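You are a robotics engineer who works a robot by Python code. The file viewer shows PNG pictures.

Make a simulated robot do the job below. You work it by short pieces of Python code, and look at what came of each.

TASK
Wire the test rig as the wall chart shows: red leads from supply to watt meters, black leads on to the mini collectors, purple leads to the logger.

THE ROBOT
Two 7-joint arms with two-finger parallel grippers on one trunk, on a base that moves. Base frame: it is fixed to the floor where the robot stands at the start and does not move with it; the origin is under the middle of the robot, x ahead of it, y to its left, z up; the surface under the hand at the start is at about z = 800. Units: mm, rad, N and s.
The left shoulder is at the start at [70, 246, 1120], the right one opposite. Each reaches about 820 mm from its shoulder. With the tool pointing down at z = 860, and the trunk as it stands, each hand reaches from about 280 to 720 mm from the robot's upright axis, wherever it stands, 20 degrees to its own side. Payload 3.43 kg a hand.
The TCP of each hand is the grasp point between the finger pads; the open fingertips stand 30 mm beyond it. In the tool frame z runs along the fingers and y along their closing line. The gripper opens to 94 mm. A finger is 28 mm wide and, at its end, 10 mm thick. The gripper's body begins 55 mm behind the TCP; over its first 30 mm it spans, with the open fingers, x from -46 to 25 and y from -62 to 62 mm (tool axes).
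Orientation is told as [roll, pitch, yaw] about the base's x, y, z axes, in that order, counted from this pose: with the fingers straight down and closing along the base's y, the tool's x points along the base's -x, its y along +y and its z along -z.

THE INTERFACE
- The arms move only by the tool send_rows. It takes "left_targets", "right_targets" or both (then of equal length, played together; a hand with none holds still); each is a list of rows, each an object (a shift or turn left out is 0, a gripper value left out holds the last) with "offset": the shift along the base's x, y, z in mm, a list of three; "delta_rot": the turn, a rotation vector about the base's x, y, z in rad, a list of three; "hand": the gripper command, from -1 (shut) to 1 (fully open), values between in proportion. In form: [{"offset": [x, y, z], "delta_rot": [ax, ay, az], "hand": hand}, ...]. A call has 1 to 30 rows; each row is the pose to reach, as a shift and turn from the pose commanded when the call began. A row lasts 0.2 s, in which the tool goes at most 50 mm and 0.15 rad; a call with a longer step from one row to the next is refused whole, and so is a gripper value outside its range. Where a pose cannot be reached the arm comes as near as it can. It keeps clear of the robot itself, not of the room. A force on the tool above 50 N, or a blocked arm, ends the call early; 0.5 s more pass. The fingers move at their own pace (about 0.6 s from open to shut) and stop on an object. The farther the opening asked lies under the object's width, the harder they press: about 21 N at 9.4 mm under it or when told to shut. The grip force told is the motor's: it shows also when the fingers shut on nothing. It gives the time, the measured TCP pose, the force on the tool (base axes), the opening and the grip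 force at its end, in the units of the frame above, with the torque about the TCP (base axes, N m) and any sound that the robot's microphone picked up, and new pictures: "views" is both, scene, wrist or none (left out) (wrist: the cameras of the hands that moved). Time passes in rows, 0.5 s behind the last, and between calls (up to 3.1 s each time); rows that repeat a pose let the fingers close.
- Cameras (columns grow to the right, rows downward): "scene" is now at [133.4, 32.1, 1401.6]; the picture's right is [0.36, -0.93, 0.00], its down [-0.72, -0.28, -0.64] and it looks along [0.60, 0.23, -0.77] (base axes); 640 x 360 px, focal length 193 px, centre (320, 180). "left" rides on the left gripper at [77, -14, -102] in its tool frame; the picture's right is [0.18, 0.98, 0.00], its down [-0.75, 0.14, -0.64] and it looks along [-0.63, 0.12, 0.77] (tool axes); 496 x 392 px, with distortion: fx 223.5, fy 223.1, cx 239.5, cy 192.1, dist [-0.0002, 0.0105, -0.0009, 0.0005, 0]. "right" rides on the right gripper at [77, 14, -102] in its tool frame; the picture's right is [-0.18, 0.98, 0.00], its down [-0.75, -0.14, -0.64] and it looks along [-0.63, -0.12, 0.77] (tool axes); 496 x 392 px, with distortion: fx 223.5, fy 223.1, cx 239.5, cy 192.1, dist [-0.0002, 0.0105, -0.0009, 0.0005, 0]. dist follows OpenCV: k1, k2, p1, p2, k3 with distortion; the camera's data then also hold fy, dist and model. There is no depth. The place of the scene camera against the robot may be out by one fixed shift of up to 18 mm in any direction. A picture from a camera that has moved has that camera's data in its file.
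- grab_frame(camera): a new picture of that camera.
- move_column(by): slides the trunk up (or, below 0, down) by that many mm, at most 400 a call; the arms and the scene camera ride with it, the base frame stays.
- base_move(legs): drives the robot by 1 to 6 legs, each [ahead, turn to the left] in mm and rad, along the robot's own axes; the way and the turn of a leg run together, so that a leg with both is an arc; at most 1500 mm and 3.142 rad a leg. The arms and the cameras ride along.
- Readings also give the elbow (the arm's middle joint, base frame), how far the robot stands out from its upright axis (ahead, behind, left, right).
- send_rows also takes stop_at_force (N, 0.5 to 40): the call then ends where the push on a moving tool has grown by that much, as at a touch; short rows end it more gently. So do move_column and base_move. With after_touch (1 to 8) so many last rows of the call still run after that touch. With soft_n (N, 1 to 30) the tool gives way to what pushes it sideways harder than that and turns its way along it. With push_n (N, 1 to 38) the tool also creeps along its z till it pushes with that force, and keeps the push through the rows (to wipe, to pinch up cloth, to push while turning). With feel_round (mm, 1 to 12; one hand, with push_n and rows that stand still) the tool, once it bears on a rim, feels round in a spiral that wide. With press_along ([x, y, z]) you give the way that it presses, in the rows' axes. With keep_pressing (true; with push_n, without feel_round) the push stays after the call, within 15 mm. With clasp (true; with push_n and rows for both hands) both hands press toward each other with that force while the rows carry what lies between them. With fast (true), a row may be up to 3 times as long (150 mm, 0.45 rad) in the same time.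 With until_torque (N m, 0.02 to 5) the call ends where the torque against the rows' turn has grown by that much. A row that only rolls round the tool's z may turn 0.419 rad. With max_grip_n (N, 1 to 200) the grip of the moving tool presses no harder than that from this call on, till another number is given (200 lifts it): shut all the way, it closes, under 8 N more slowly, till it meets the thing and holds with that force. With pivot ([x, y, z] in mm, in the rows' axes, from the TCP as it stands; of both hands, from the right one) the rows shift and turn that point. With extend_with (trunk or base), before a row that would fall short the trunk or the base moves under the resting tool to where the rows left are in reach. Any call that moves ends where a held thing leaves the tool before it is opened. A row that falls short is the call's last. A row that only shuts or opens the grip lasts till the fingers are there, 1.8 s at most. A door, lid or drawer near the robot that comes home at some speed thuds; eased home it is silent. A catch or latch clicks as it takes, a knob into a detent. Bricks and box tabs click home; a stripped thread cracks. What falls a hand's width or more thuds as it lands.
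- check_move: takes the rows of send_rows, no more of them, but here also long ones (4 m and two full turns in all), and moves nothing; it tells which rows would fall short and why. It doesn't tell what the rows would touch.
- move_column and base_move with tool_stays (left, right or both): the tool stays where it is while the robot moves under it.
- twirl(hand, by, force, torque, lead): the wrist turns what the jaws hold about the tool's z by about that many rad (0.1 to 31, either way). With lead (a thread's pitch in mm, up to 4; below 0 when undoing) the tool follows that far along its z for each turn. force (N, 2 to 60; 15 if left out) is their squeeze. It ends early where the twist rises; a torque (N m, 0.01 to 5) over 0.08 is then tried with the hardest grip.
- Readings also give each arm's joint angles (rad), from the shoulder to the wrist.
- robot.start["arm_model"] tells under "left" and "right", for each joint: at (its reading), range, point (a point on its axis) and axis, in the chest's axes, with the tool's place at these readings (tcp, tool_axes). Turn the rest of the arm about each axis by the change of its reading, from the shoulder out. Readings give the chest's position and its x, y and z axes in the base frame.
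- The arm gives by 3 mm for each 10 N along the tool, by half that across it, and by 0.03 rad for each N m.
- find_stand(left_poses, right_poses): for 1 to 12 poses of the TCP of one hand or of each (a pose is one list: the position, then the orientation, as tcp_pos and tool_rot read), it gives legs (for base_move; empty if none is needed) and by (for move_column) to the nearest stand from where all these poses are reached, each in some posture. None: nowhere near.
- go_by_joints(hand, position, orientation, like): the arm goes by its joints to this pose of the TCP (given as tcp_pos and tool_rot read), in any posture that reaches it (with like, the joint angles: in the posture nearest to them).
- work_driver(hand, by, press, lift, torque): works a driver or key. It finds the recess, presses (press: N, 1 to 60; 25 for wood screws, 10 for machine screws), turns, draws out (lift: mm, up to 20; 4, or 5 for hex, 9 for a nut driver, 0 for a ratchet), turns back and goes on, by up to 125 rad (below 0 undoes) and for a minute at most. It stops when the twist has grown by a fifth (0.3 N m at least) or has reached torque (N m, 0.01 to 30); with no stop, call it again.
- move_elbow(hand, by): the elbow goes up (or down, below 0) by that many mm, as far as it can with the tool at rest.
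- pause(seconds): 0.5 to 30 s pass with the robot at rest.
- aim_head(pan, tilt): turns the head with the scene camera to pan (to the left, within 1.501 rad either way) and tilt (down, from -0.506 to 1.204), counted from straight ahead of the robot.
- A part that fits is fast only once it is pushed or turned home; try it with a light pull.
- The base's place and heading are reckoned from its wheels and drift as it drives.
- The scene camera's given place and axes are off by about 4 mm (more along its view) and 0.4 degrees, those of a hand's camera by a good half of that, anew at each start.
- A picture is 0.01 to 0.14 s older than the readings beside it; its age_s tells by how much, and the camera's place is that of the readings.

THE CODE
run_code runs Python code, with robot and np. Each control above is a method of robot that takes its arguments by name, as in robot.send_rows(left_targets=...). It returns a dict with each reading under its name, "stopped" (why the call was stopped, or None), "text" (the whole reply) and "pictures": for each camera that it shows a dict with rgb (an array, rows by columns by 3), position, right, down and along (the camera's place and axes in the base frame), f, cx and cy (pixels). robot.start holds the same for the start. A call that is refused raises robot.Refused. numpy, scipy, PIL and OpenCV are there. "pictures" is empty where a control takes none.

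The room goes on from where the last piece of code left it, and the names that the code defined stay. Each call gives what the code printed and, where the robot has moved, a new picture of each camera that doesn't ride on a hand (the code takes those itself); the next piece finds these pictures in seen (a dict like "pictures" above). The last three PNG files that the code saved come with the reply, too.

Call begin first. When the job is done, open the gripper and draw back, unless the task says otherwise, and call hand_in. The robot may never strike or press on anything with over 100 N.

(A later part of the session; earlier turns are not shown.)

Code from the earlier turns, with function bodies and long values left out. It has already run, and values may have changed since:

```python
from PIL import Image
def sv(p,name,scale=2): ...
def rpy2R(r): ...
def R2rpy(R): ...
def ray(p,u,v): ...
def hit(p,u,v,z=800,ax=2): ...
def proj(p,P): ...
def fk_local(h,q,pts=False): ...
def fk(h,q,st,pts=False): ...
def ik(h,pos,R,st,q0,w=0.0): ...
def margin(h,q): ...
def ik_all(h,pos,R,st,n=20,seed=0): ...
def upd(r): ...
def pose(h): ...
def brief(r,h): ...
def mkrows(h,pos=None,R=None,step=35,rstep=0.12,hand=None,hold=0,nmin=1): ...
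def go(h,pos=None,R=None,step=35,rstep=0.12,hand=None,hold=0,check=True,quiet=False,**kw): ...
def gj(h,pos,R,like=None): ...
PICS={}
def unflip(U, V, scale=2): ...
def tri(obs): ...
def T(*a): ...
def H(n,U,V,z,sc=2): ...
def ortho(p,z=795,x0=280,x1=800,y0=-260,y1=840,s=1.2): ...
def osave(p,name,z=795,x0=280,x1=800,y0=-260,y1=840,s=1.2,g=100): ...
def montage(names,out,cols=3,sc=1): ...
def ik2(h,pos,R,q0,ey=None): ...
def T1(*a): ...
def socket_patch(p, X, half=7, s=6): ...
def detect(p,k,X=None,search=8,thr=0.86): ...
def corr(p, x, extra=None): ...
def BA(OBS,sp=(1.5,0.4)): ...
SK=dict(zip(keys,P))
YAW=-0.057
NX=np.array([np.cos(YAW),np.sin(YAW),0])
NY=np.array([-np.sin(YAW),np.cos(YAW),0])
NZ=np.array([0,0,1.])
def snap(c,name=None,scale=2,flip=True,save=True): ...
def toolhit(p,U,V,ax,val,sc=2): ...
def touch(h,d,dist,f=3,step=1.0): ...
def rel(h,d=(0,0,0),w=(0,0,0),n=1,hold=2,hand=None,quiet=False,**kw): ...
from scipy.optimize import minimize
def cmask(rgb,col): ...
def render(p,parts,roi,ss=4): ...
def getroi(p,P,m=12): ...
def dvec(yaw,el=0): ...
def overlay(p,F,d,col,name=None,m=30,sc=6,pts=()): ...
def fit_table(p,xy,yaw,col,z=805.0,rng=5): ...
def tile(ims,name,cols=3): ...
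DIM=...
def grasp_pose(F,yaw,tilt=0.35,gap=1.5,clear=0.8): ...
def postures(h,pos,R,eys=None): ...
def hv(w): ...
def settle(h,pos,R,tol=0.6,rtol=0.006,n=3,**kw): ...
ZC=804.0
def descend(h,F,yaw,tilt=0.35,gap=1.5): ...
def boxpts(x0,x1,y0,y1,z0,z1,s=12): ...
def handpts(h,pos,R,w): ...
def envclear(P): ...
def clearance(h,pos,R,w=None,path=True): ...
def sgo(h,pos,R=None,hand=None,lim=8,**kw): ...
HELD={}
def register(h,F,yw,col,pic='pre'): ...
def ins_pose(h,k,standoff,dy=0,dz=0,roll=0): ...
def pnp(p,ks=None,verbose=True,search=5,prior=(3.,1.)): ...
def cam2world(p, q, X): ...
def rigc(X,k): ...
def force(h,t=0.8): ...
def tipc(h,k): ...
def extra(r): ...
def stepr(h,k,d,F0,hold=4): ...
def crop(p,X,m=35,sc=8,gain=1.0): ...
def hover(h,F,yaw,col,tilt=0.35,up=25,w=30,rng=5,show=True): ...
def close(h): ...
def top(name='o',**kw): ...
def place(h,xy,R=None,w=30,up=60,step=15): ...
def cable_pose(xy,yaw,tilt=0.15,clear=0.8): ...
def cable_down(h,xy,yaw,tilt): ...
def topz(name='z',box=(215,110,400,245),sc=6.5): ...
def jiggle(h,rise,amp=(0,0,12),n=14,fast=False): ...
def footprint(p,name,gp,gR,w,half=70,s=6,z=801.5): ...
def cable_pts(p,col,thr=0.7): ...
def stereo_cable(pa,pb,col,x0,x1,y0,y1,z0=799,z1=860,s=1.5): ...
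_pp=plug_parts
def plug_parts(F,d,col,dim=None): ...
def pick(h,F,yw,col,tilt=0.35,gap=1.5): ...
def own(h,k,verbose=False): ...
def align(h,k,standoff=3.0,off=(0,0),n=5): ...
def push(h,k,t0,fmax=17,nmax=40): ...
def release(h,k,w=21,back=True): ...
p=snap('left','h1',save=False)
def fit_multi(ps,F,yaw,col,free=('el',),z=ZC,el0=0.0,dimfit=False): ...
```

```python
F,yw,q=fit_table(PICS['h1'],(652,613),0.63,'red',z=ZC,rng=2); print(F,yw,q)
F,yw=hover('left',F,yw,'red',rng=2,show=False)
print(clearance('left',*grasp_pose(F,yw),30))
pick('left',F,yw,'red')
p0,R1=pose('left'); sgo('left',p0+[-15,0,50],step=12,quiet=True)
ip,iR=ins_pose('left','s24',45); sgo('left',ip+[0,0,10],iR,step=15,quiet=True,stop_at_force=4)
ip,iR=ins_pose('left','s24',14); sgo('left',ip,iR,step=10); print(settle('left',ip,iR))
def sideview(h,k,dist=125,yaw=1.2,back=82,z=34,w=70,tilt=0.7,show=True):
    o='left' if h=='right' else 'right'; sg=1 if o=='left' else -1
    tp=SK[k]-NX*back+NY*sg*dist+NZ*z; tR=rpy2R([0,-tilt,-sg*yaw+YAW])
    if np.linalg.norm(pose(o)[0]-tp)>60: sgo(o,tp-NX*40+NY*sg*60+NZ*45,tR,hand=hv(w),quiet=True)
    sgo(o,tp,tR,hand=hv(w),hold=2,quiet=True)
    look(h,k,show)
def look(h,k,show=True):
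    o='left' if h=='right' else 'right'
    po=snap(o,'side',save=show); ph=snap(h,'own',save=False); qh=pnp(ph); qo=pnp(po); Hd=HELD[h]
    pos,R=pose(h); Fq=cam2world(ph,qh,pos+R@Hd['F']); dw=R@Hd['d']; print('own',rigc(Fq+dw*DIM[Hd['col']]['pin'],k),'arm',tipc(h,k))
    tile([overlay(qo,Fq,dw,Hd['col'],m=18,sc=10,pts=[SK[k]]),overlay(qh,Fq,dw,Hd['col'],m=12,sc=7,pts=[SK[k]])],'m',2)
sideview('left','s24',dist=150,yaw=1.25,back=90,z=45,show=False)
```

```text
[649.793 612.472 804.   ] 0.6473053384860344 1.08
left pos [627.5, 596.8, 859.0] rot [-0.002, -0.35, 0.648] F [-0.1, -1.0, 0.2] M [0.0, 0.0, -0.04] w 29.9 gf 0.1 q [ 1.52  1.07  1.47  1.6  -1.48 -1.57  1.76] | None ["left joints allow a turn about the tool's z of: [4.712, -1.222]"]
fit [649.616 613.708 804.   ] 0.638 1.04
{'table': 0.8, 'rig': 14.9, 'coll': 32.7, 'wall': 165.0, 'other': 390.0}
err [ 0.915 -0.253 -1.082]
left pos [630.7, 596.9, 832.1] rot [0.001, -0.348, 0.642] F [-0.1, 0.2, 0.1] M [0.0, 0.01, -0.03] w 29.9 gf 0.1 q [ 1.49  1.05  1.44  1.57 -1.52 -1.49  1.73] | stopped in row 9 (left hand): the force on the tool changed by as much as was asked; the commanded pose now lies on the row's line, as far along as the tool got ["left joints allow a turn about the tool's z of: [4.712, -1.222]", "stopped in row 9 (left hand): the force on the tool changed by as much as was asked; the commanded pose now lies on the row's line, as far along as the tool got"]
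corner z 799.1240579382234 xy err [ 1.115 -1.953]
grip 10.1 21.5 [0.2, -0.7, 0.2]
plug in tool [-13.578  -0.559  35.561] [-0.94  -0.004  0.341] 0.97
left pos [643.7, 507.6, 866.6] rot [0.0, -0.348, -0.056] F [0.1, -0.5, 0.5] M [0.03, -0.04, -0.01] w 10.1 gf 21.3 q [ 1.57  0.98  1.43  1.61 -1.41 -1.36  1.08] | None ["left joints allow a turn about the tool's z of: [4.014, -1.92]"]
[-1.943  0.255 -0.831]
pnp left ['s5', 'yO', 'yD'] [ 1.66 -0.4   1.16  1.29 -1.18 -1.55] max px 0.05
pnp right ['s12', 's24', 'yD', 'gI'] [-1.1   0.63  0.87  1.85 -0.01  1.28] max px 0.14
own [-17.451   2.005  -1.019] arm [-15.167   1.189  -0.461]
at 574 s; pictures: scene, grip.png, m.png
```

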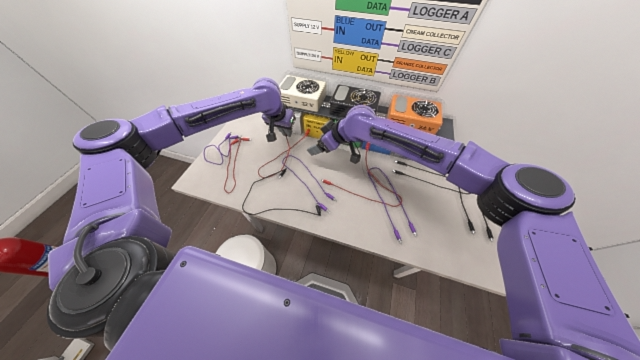

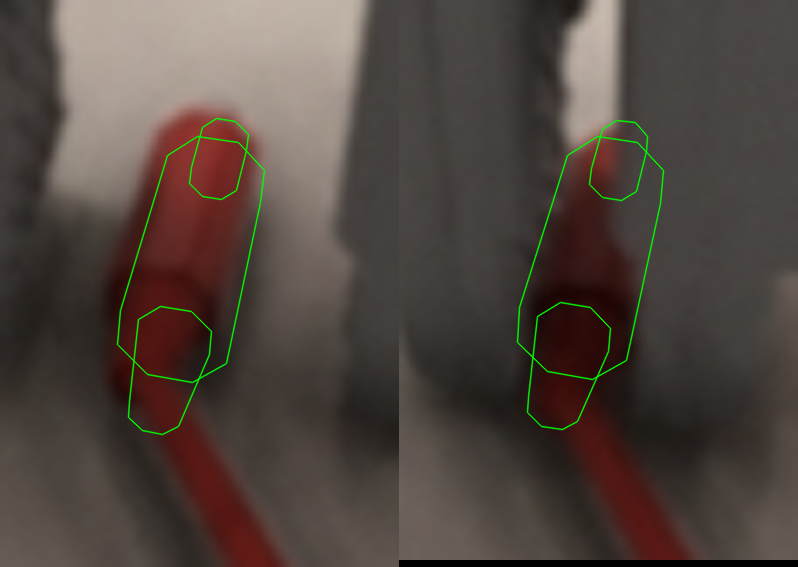

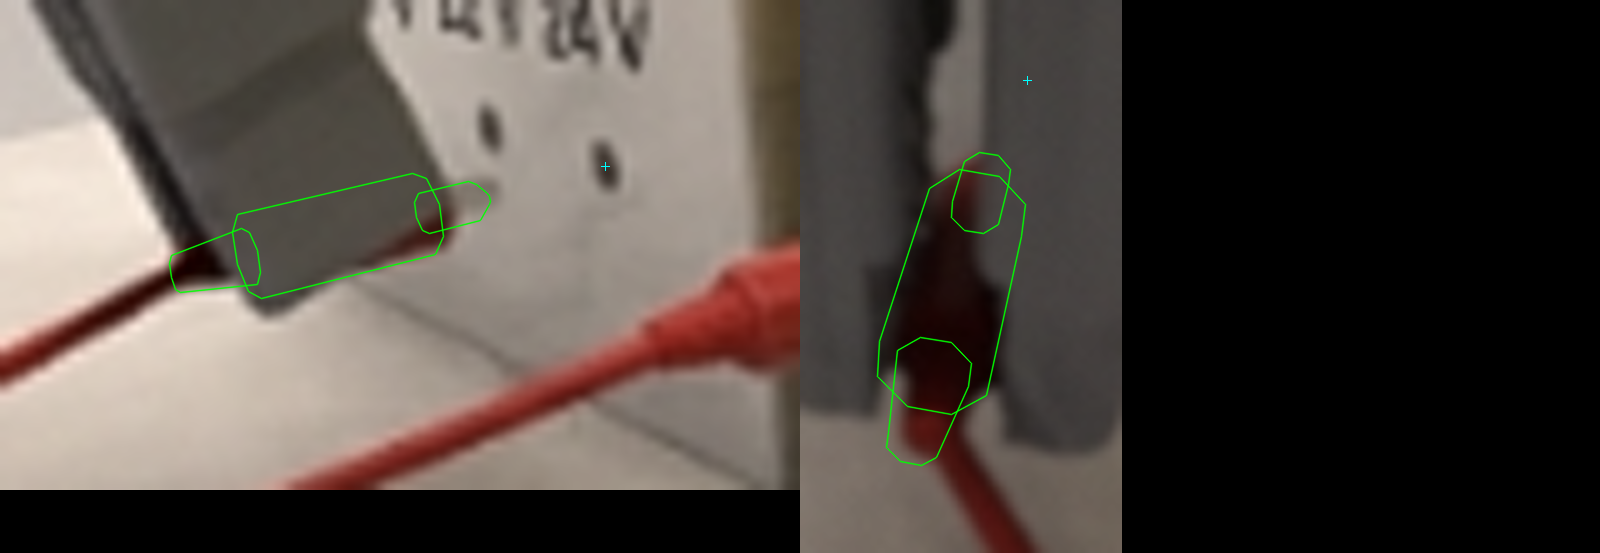

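```python
def register(h,F,yw,col,pic='pre'):
    p=PICS[pic]; pos,R=p['tcp'],p['R']; z=(pos+R@[14,0,30.])[2]+4.0
    F2,y2,q=fit_table(p,F,yw,col,z=z,rng=2)
    Ft=R.T@(F2-pos); dt=R.T@dvec(y2); print('plug in tool',Ft,dt,q)
    Ft[1]=0; dt[1]=0; dt/=np.linalg.norm(dt); HELD[h]=dict(F=Ft,d=dt,col=col)
register('left',F,yw,'red'); look('left','s24',False)
t=align('left','s24'); ok=push('left','s24',t)
if ok: release('left','s24')
pr=snap('right','r',save=False); Image.fromarray(crop(pr,SK['s24']-NX*10,sc=8)).save('z.png')
```

```text
plug in tool [-16.029   1.552  36.64 ] [-0.94  -0.004  0.341] 0.98
pnp left ['s5', 'yO', 'yD'] [ 1.71 -0.56  1.13  1.33 -1.18 -1.55] max px 0.05
pnp right ['s12', 's24', 'yD', 'gI'] [-1.13  0.55  0.89  1.87 -0.    1.28] max px 0.12
own [-14.783   2.007  -1.198] arm [-12.494   1.185  -0.634]
pnp left ['s5', 'yO', 'yD'] [ 1.69 -0.53  1.19  1.32 -1.18 -1.56] max px 0.05
own [-14.78   2.    -1.21] arm [-12.49   1.18  -0.63]
own [-3.41 -1.16  0.86] arm [-1.5  -1.89  0.27]
own [-2.6   0.98 -0.52] arm [-0.22  0.1  -0.43]
own [-1.34  1.82  0.54] arm [-0.02  0.19  1.17]
own [-3.73 -0.27 -0.6 ] arm [-1.31 -1.68  0.07]
-0.9,1.9,0.5:f0.4,0.0,0.3 | 0.1,0.9,0.1:f-0.0,-0.2,0.2 | 1.1,0.2,0.6:f0.1,0.0,0.4 | 2.3,1.4,0.9:f0.3,-0.3,-0.0 | 3.3,1.3,0.2:f-0.8,-0.5,-1.3 | 4.6,2.1,-0.3:f-1.7,0.9,-0.2 | 5.0,2.1,-0.4:f-2.5,1.2,0.7 | 4.6,0.6,-0.6:f-3.0,1.4,-1.1 | 4.8,0.0,-0.8:f-3.4,0.0,-0.2 | 6.6,0.9,0.2:f-4.5,0.6,0.5 | 5.9,1.0,-0.8:f-6.1,-0.1,0.3 | 6.2,1.1,-0.7:f-7.4,0.0,0.3 | 7.1,0.4,0.1:f-9.0,-1.4,-0.1 | 7.4,0.3,0.2:f-9.9,-0.6,-0.1 | 9.0,0.7,-1.1:f-8.3,-0.4,0.0 | 9.5,0.7,-1.1:f-8.0,1.2,0.4['heard: snap'] | 12.9,0.7,-1.0:f-8.1,0.0,-0.2 | 12.8,0.8,-1.1:f-10.2,-0.4,-0.4 | 12.9,0.8,-1.0:f-11.7,1.3,-0.0 | 12.9,0.8,-1.0:f-14.4,1.6,-0.3
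own now [14.43 -0.14 -1.49] snap True w 10.1
pull test 15.5:f-7.2,-0.2,-0.2 | 15.4:f2.0,-1.3,0.1 | 15.4:f1.3
at 609 s; pictures: scene, m.png, z.png
```

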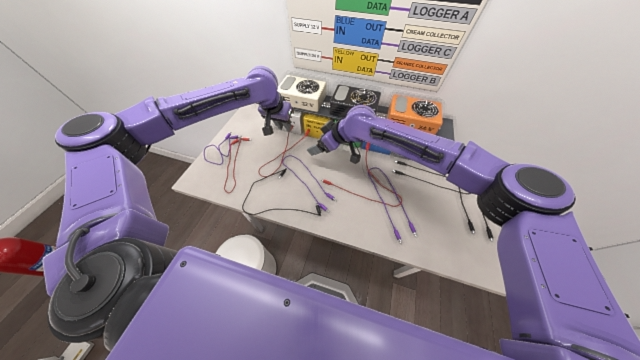

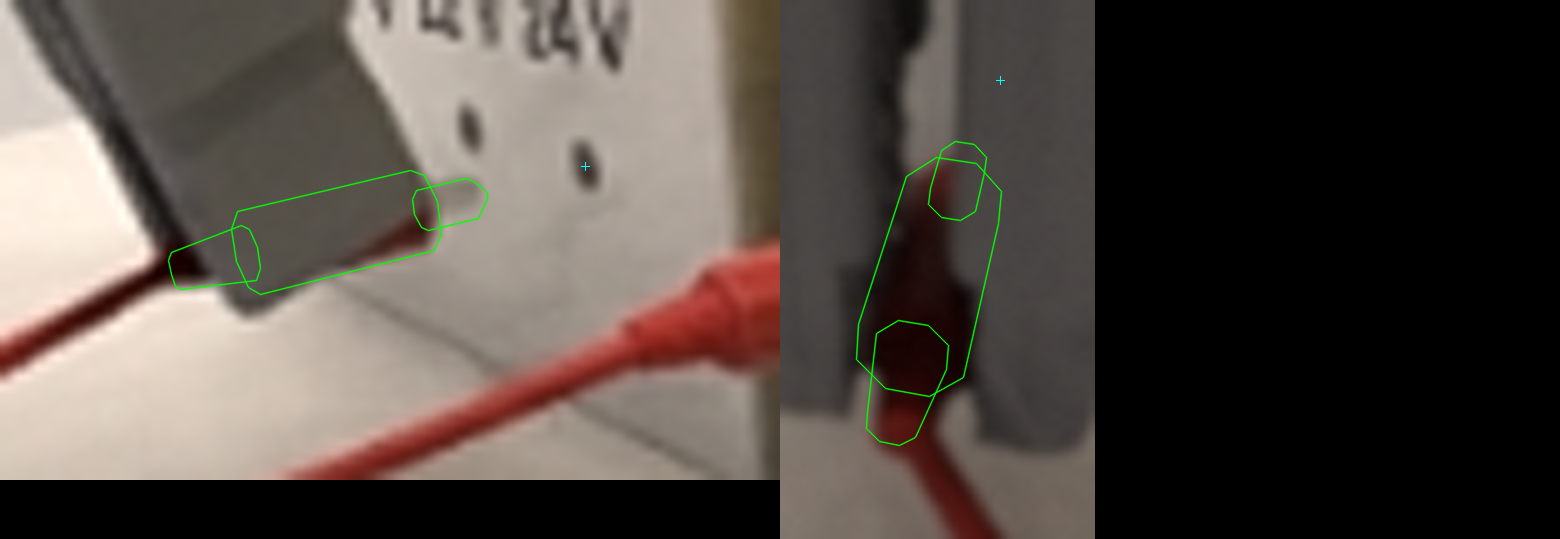

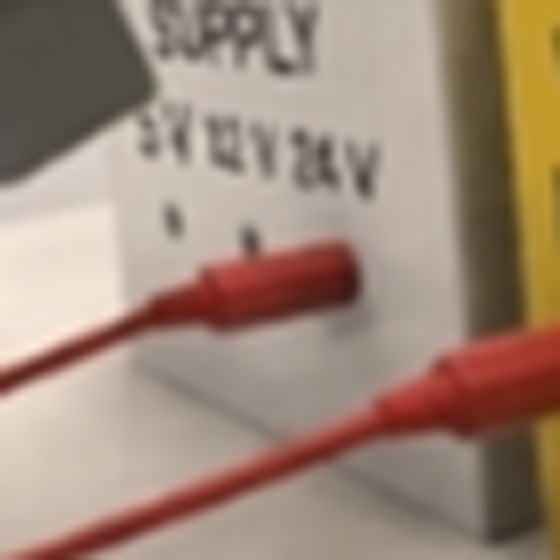

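```python
sgo('left',[560,560,980],rpy2R([0,-0.3,-0.3]),quiet=True)
sgo('right',[540,250,940],rpy2R([0,-0.4,0.7]),quiet=True)
sgo('right',[520,130,930],rpy2R([0,0.1,0.2]),hand=1,hold=2)
p=snap('right','h1',save=False); pnp(p); osave(p,'o',z=801,x0=370,x1=690,y0=-40,y1=360,s=3,g=50)
```

```text
right pos [522.2, 131.9, 929.8] rot [0.001, 0.098, 0.197] F [-1.1, -0.1, 0.0] M [-0.01, 0.0, -0.01] w 94.1 gf 0.1 q [ 2.03  0.42  1.07  1.6  -0.59 -1.62  1.23] | None ["right joints allow a turn about the tool's z of: [2.618, -5.061]"]
pnp right ['yO'] [ 1.21 -1.86 -0.56 -0.3  -0.34  0.37] max px 0.0
at 614 s; pictures: scene, o.png
```

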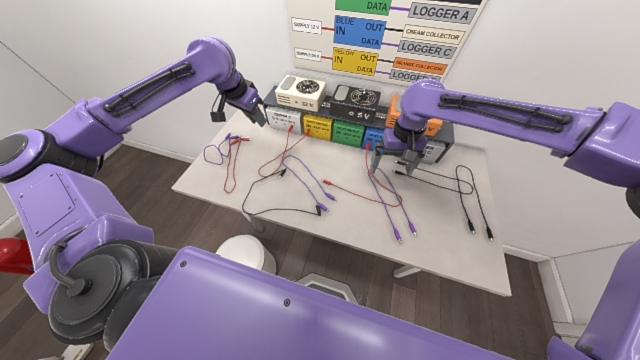

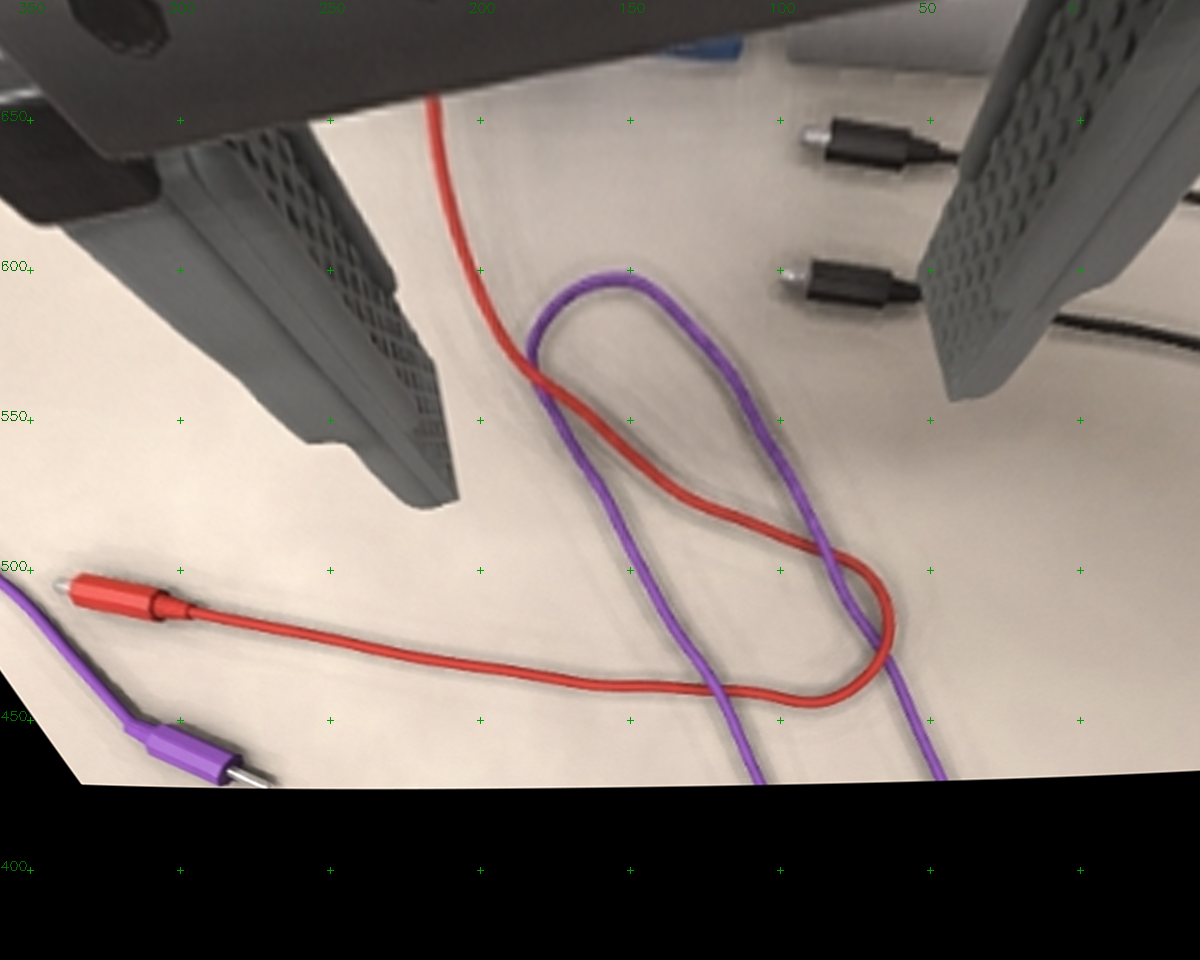

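```python
gp,gR=cable_pose((586,134),0.85,0.15)
sgo('right',gp+[0,0,30],gR,hand=hv(22),hold=2,quiet=True)
cable_down('right',(586,134),0.85,0.15); close('right')
p0,R1=pose('right'); sgo('right',p0+[-10,-5,70],step=12,quiet=True,stop_at_force=4)
jiggle('right',[-60,-20,130],amp=(0,8,14),n=18)
jiggle('right',[-15,0,90],amp=(0,8,16),n=16)
p=snap('scene','z',scale=2)
```

```text
low z 799.6541686696586 [ 2.349  1.297 -1.155]
grip 3.2 20.9 [-0.5, -0.7, 0.1]
right pos [518.5, 109.0, 1032.7] rot [0.002, -0.143, 0.842] F [0.8, -0.1, -0.6] M [0.0, 0.0, -0.04] w 3.2 gf 20.9 q [ 2.14  0.65  1.25  1.74 -0.63 -1.68  0.64] | None ["right joints allow a turn about the tool's z of: [3.491, -4.363]"]
right pos [502.1, 109.9, 1121.4] rot [0.002, -0.141, 0.842] F [0.1, 0.7, -0.8] M [0.04, 0.02, 0.0] w 3.2 gf 21.4 q [ 2.3   0.62  1.29  1.66 -0.39 -1.87  0.7 ] | None ["right joints allow a turn about the tool's z of: [3.142, -4.538]"]
at 633 s; pictures: scene, z.png
```

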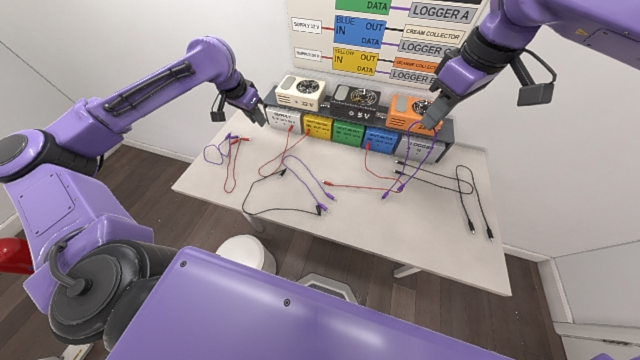

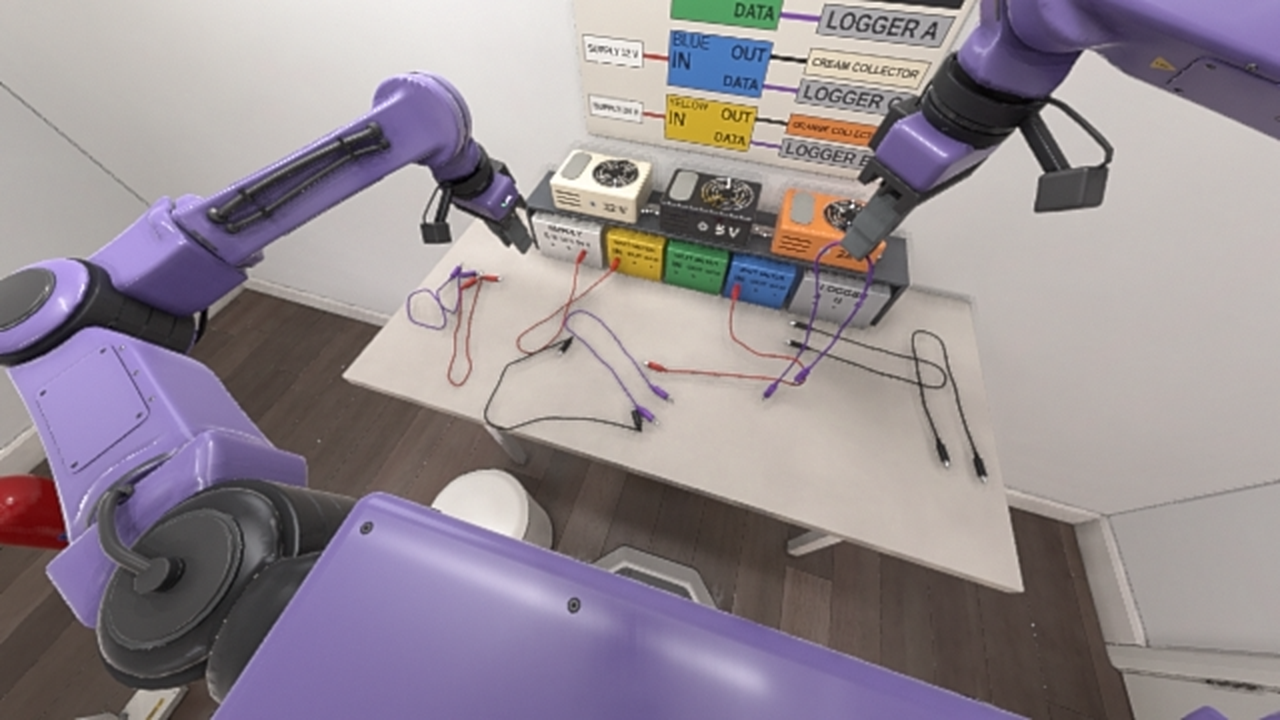

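```python
jiggle('right',[0,0,50],amp=(0,8,12),n=10)
sgo('right',[415,170,1170],rpy2R([0,-0.1,0.1]),step=15,quiet=True)
robot.pause(seconds=1.5)
p=snap('scene','z',scale=2)
```

```text
right pos [503.8, 109.5, 1171.5] rot [0.002, -0.141, 0.842] F [0.5, 0.0, -0.9] M [0.03, 0.01, 0.03] w 3.2 gf 21.3 q [ 2.37  0.56  1.3   1.52 -0.25 -2.01  0.72] | None ["right joints allow a turn about the tool's z of: [2.967, -4.538]"]
at 642 s; pictures: scene, z.png
```

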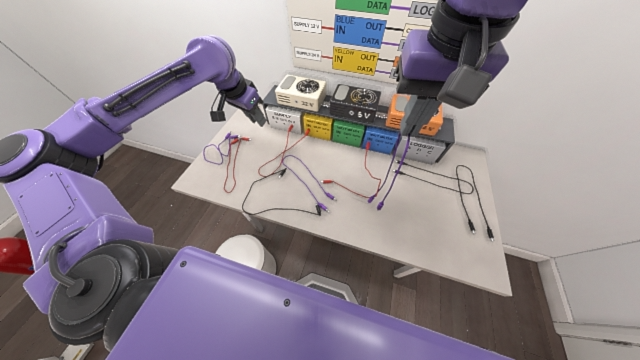

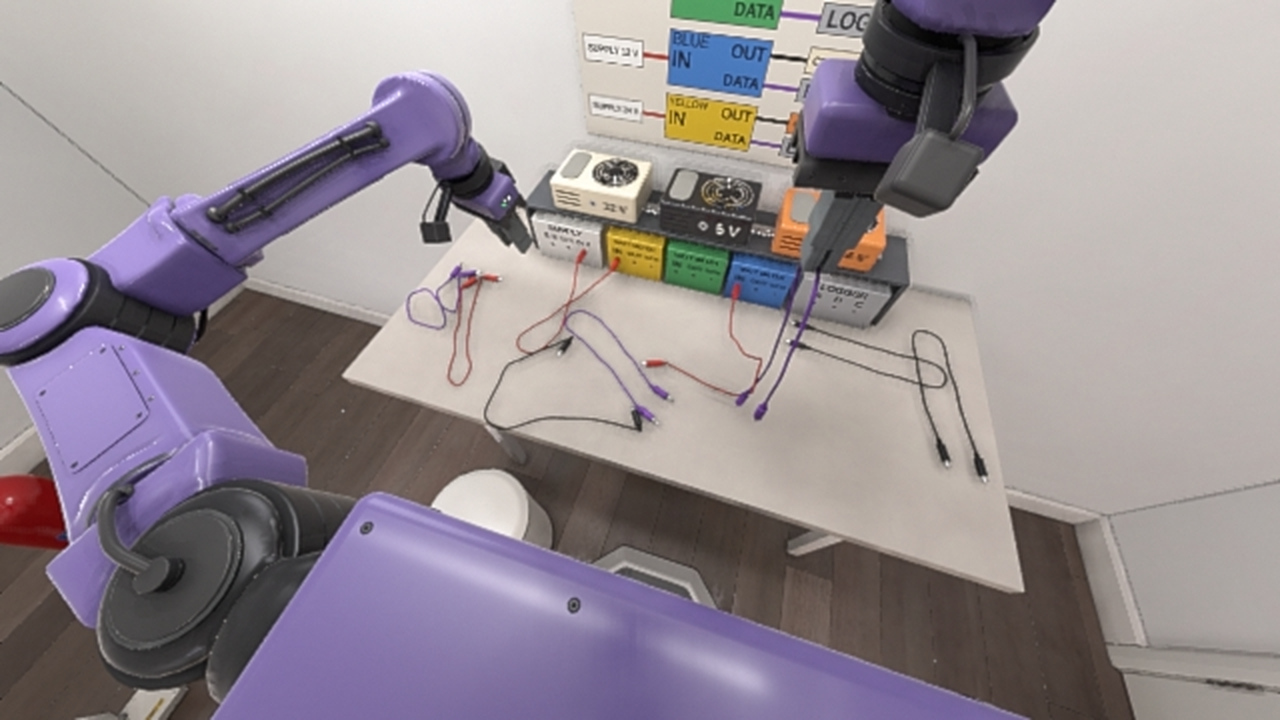

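```python
sgo('left',[480,450,950],rpy2R([0,-0.6,-1.3]),hand=1,quiet=True)
sgo('left',[460,370,900],rpy2R([0,-0.8,-1.57]),hold=2)
snap('left','l')
```

```text
left pos [459.3, 371.6, 899.4] rot [-0.004, -0.796, -1.563] F [-0.3, 0.5, 0.3] M [0.01, -0.01, 0.05] w 94.0 gf 0.0 q [ 1.42  1.29  1.55  2.13 -0.8  -1.03 -0.66] | None ["left joints allow a turn about the tool's z of: [2.443, -5.236]"]
at 646 s; pictures: scene, l.png
```

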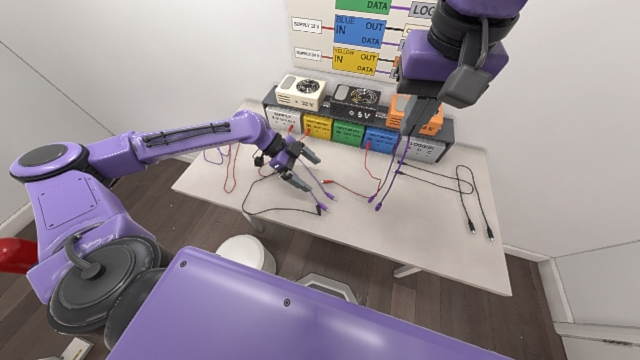

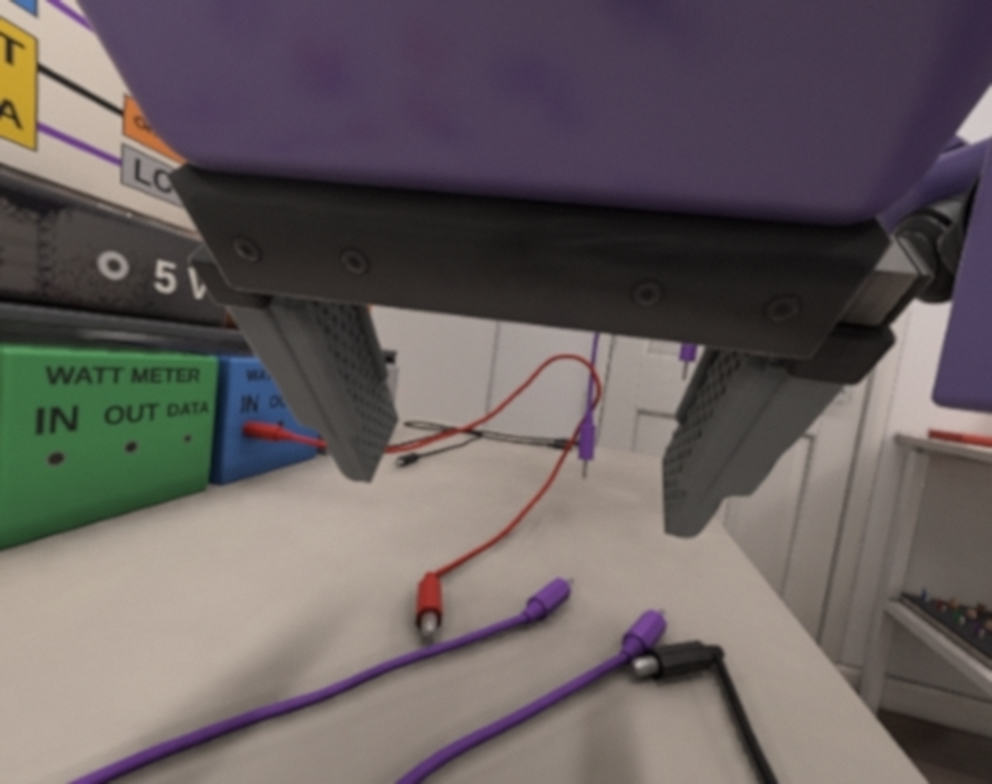

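```python
jiggle('right',[45,35,0],amp=(6,0,10),n=10)
snap('left','l1_',save=False)
jiggle('right',[0,0,80],amp=(6,0,12),n=14)
robot.pause(seconds=1)
snap('left','l2_',save=False); montage(['l1_','l2_'],'m',2,1.5)
```

```text
right pos [456.9, 203.3, 1171.2] rot [-0.001, -0.105, 0.105] F [-0.2, -0.6, 0.6] M [0.0, -0.01, 0.02] w 2.9 gf 21.0 q [ 2.6   0.27  1.13  1.53 -0.1  -1.85  1.47] | None ["right joints allow a turn about the tool's z of: [1.92, -5.411]"]
right pos [455.9, 204.7, 1251.3] rot [-0.001, -0.105, 0.105] F [-0.3, -0.3, -0.2] M [0.0, 0.03, -0.03] w 2.9 gf 20.5 q [ 2.66  0.17  1.13  1.25  0.14 -2.13  1.52] | None ["right joints allow a turn about the tool's z of: [1.745, -5.236]"]
at 653 s; pictures: scene, m.png
```

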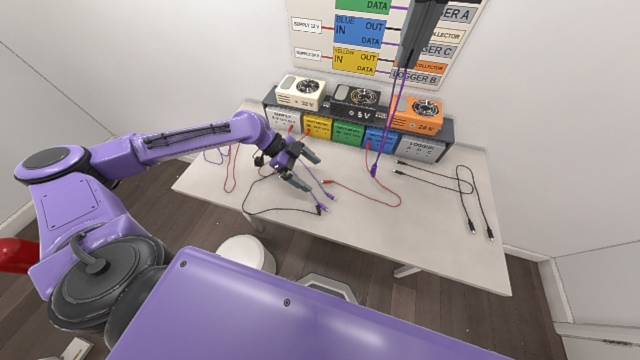

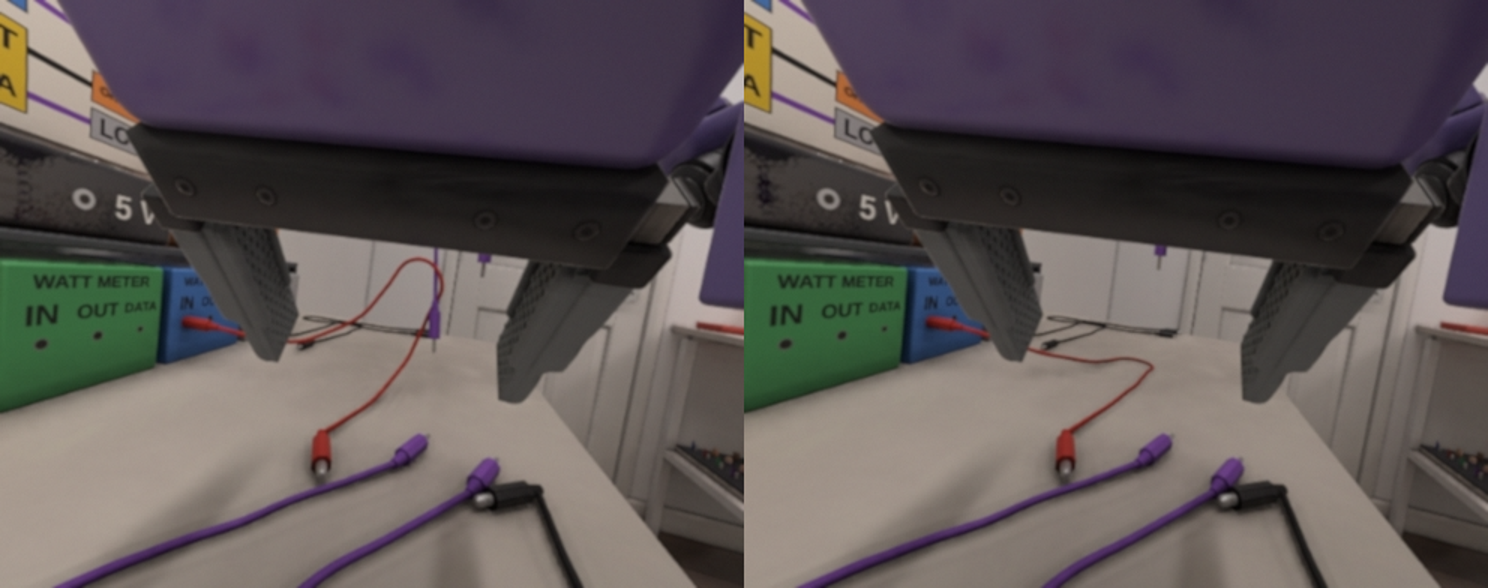

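```python
sgo('left',[520,480,950],rpy2R([0,-0.4,-0.5]),quiet=True)
sgo('right',[375,235,1240],rpy2R([0,0.0,0.0]),step=15,quiet=True)
robot.pause(seconds=1)
for tp in ([375,235,1165],[375,200,1115],[378,120,1030],[380,40,950],[380,-30,870]):
    sgo('right',tp,step=15,quiet=True)
place('right',(380,-75),w=24)
sgo('right',[470,-60,1000],rpy2R([0,-0.3,0.3]),quiet=True)
top()
```

```text
right pos [381.5, -74.7, 892.7] rot [0.002, -0.006, -0.001] F [-0.3, -0.1, -0.3] M [-0.01, -0.03, -0.01] w 23.9 gf 0.0 q [ 2.52  1.39  0.56  2.33 -1.   -1.7   1.33] | None ["right joints allow a turn about the tool's z of: [3.491, -4.363]"]
at 679 s; pictures: scene, o.png
```

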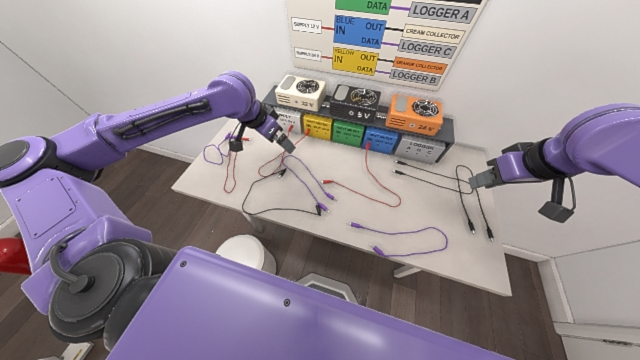

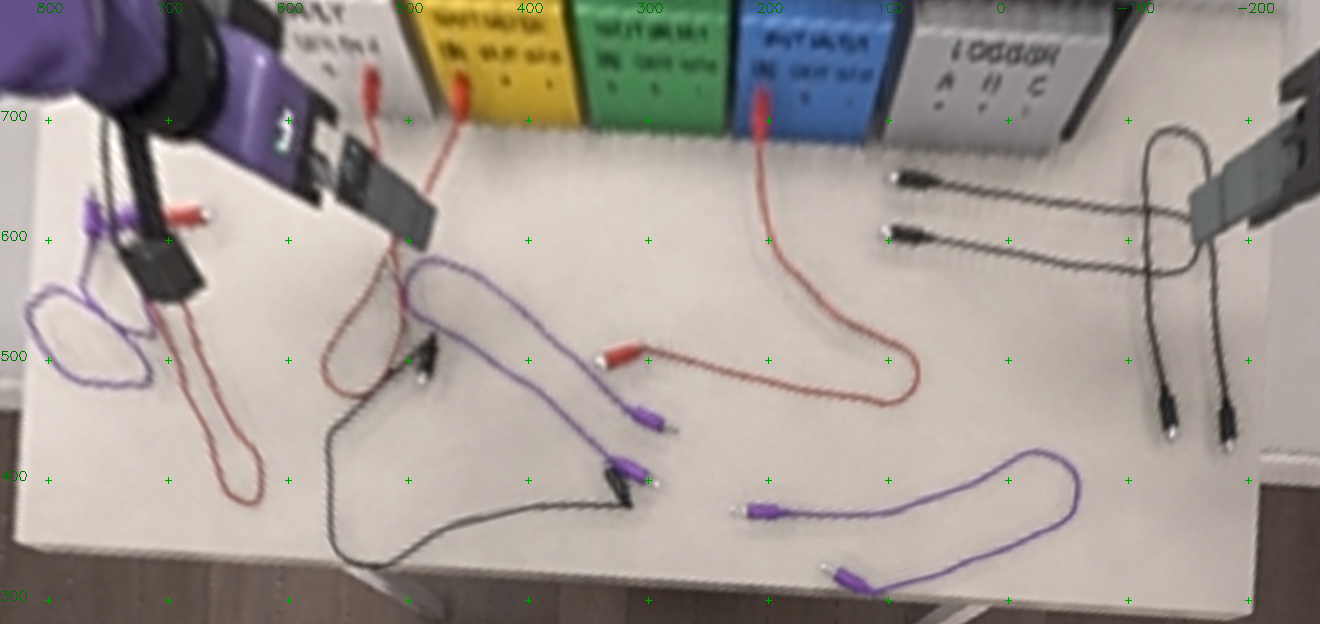

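```python
sgo('left',[540,620,980],rpy2R([0,-0.35,-0.3]),quiet=True)
sgo('right',[480,200,920],rpy2R([0,-0.35,1.5]),hand=hv(28),quiet=True)
F,yw=hover('right',np.array([490,330,804.]),1.93,'red',rng=6,w=28,show=False)
p=PICS['hov']; footprint(p,'o',*grasp_pose(F,yw),28)
```

```text
right pos [496.7, 306.8, 860.5] rot [-0.001, -0.355, 1.938] F [-0.8, 1.4, 0.2] M [0.0, -0.01, -0.02] w 28.2 gf 0.0 q [ 1.7   0.17  1.26  1.45 -0.78 -1.24 -0.51] | None ["right joints allow a turn about the tool's z of: [4.363, -2.793]"]
fit [489.503 322.369 804.   ] 1.898 1.0
at 685 s; pictures: scene, o.png
```

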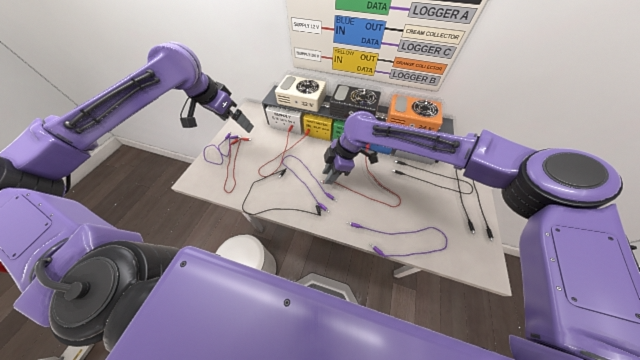

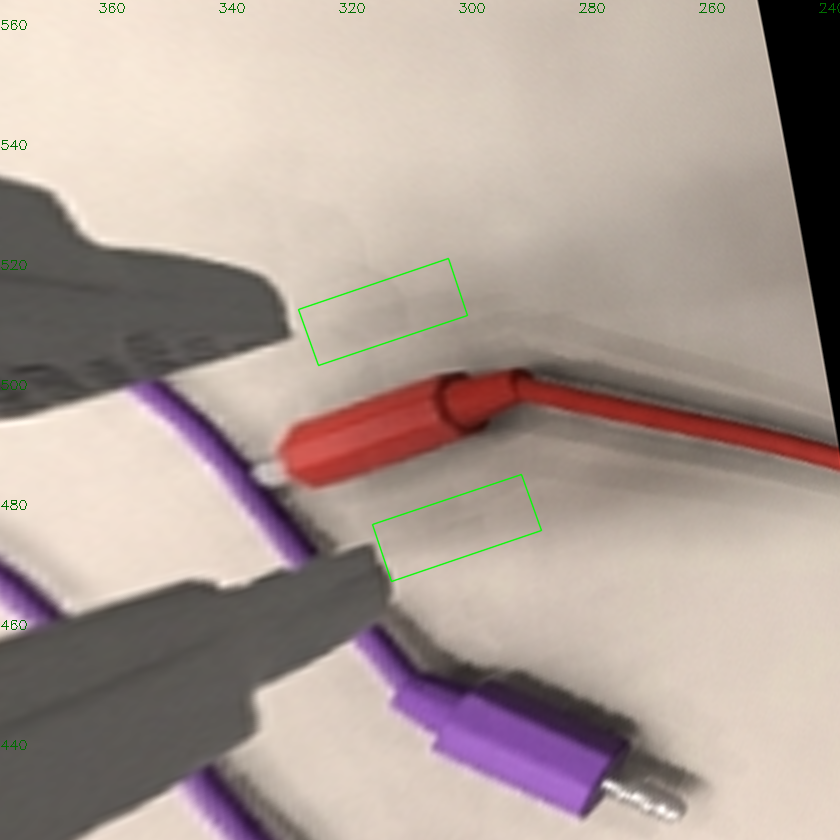

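```python
descend('right',F,yw,gap=-1); close('right')
p0,R1=pose('right'); sgo('right',p0+[0,0,40],step=12,quiet=True)
sgo('right',[570,350,870],rpy2R([0,-0.35,0.9]),step=15,quiet=True,stop_at_force=4)
place('right',(585,375),w=28)
sgo('right',[540,200,960],rpy2R([0,-0.4,0.9]),quiet=True)
Fg=np.array([585,375,804.])+dvec(0.9)*23
sgo('left',[570,450,930],rpy2R([0,-0.35,0.6]),hand=hv(30),quiet=True)
F,yw=hover('left',Fg,0.9,'red',rng=4,show=False)
footprint(PICS['hov'],'o',*grasp_pose(F,yw),30)
```

```text
err [0.085 0.579 0.318]
right pos [496.9, 301.1, 832.8] rot [0.004, -0.346, 1.895] F [0.2, -0.2, -0.3] M [-0.01, -0.01, 0.01] w 27.8 gf 0.1 q [ 1.67  0.18  1.23  1.46 -0.85 -1.19 -0.48] | stopped in row 9 (right hand): the force on the tool changed by as much as was asked; the commanded pose now lies on the row's line, as far along as the tool got ["right joints allow a turn about the tool's z of: [4.363, -2.793]", "stopped in row 9 (right hand): the force on the tool changed by as much as was asked; the commanded pose now lies on the row's line, as far along as the tool got"]
corner z 799.8301960448559 xy err [ 0.185 -0.021]
grip 10.0 21.2 [0.0, 0.2, 1.2]
right pos [584.5, 374.3, 893.4] rot [-0.002, -0.352, 0.9] F [0.0, -0.1, -0.4] M [0.0, 0.03, 0.0] w 28.0 gf 0.0 q [ 1.88 -0.19  1.06  1.07 -0.78 -1.06  0.46] | None ["right joints allow a turn about the tool's z of: [2.269, -3.665]"]
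Traceback (most recent call last):
  File "code84", line 9, in <module>
    F,yw=hover('left',Fg,0.9,'red',rng=4,show=False)
         ~~~~~^^^^^^^^^^^^^^^^^^^^^^^^^^^^^^^^^^^^^^
  File "code34", line 4, in hover
    sgo(h,gp+[0,0,up],gR,hand=hv(w),hold=2)
    ~~~^^^^^^^^^^^^^^^^^^^^^^^^^^^^^^^^^^^^
  File "code26", line 28, in sgo
    if min(c['rig'],c['coll'],c['wall'])<lim or c['other']<20 or c['table']<min(lim,0.5): raise RuntimeError('clearance %s'%c)
                                                                                          ^^^^^^^^^^^^^^^^^^^^^^^^^^^^^^^^^^^^
RuntimeError: clearance {'table': 25.8, 'rig': 44.7, 'coll': 60.3, 'wall': 193.0, 'other': 11.0}
at 707 s; pictures: scene
```

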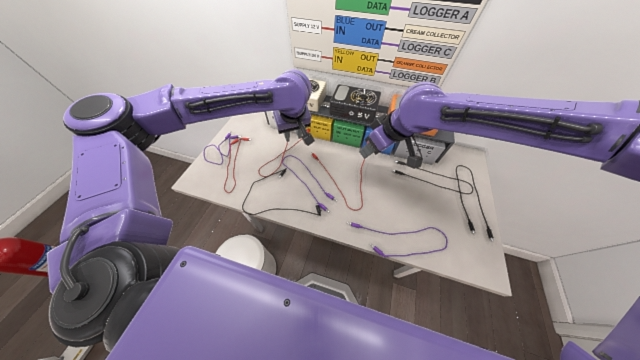

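```python
sgo('right',[490,40,980],rpy2R([0,-0.4,0.7]),quiet=True)
F,yw=hover('left',Fg,0.9,'red',rng=4,show=False)
pick('left',F,yw,'red')
p0,R1=pose('left'); sgo('left',p0+[0,0,75],step=12,quiet=True)
ip,iR=ins_pose('left','s12',55); sgo('left',ip+[0,0,45],iR,step=15,quiet=True,stop_at_force=3)
ip,iR=ins_pose('left','s12',25); sgo('left',ip+[0,0,12],iR,step=10,quiet=True,stop_at_force=3)
ip,iR=ins_pose('left','s12',12); sgo('left',ip,iR,step=10,stop_at_force=3)
sideview('left','s12',dist=180,yaw=1.25,back=90,z=60,tilt=0.65)
```

```text
left pos [582.3, 372.6, 857.1] rot [0.007, -0.347, 0.891] F [-1.0, 0.6, 0.1] M [0.02, -0.01, -0.01] w 29.6 gf 0.1 q [ 1.68  0.56  1.28  1.66 -1.25 -1.81  2.62] | None ["left joints allow a turn about the tool's z of: [5.76, -0.349]"]
fit [600.568 392.205 804.   ] 0.909 1.02
err [-0.437 -0.236  2.118]
left pos [584.1, 372.7, 832.5] rot [-0.002, -0.35, 0.91] F [-0.5, -0.8, 0.5] M [0.02, 0.02, -0.02] w 29.6 gf 0.1 q [ 1.65  0.55  1.25  1.63 -1.3  -1.74  2.62] | stopped in row 13 (left hand): the force on the tool changed by as much as was asked; the commanded pose now lies on the row's line, as far along as the tool got ["left joints allow a turn about the tool's z of: [5.585, -0.349]", "stopped in row 13 (left hand): the force on the tool changed by as much as was asked; the commanded pose now lies on the row's line, as far along as the tool got"]
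corner z 799.5183056725463 xy err [-1.137  0.164]
grip 10.2 21.2 [0.2, -0.3, 0.5]
plug in tool [-14.108  -1.794  36.006] [-0.939  0.002  0.343] 0.94
left pos [646.4, 541.6, 869.5] rot [0.001, -0.347, -0.056] F [0.0, -0.6, 0.1] M [-0.01, -0.01, 0.04] w 10.2 gf 20.5 q [ 1.59  1.03  1.42  1.59 -1.38 -1.35  0.98] | None ["left joints allow a turn about the tool's z of: [4.014, -1.92]"]
pnp left ['yO'] [ 0.97  0.25  0.86  0.14 -0.78  0.03] max px 0.0
pnp right ['s5', 's12', 'yD', 'gI'] [-0.68  1.19  0.25  0.62  0.12  1.89] max px 0.05
own [-12.286   0.808   0.598] arm [-11.802   0.747   1.428]
at 736 s; pictures: scene, grip.png, side.png, m.png
```

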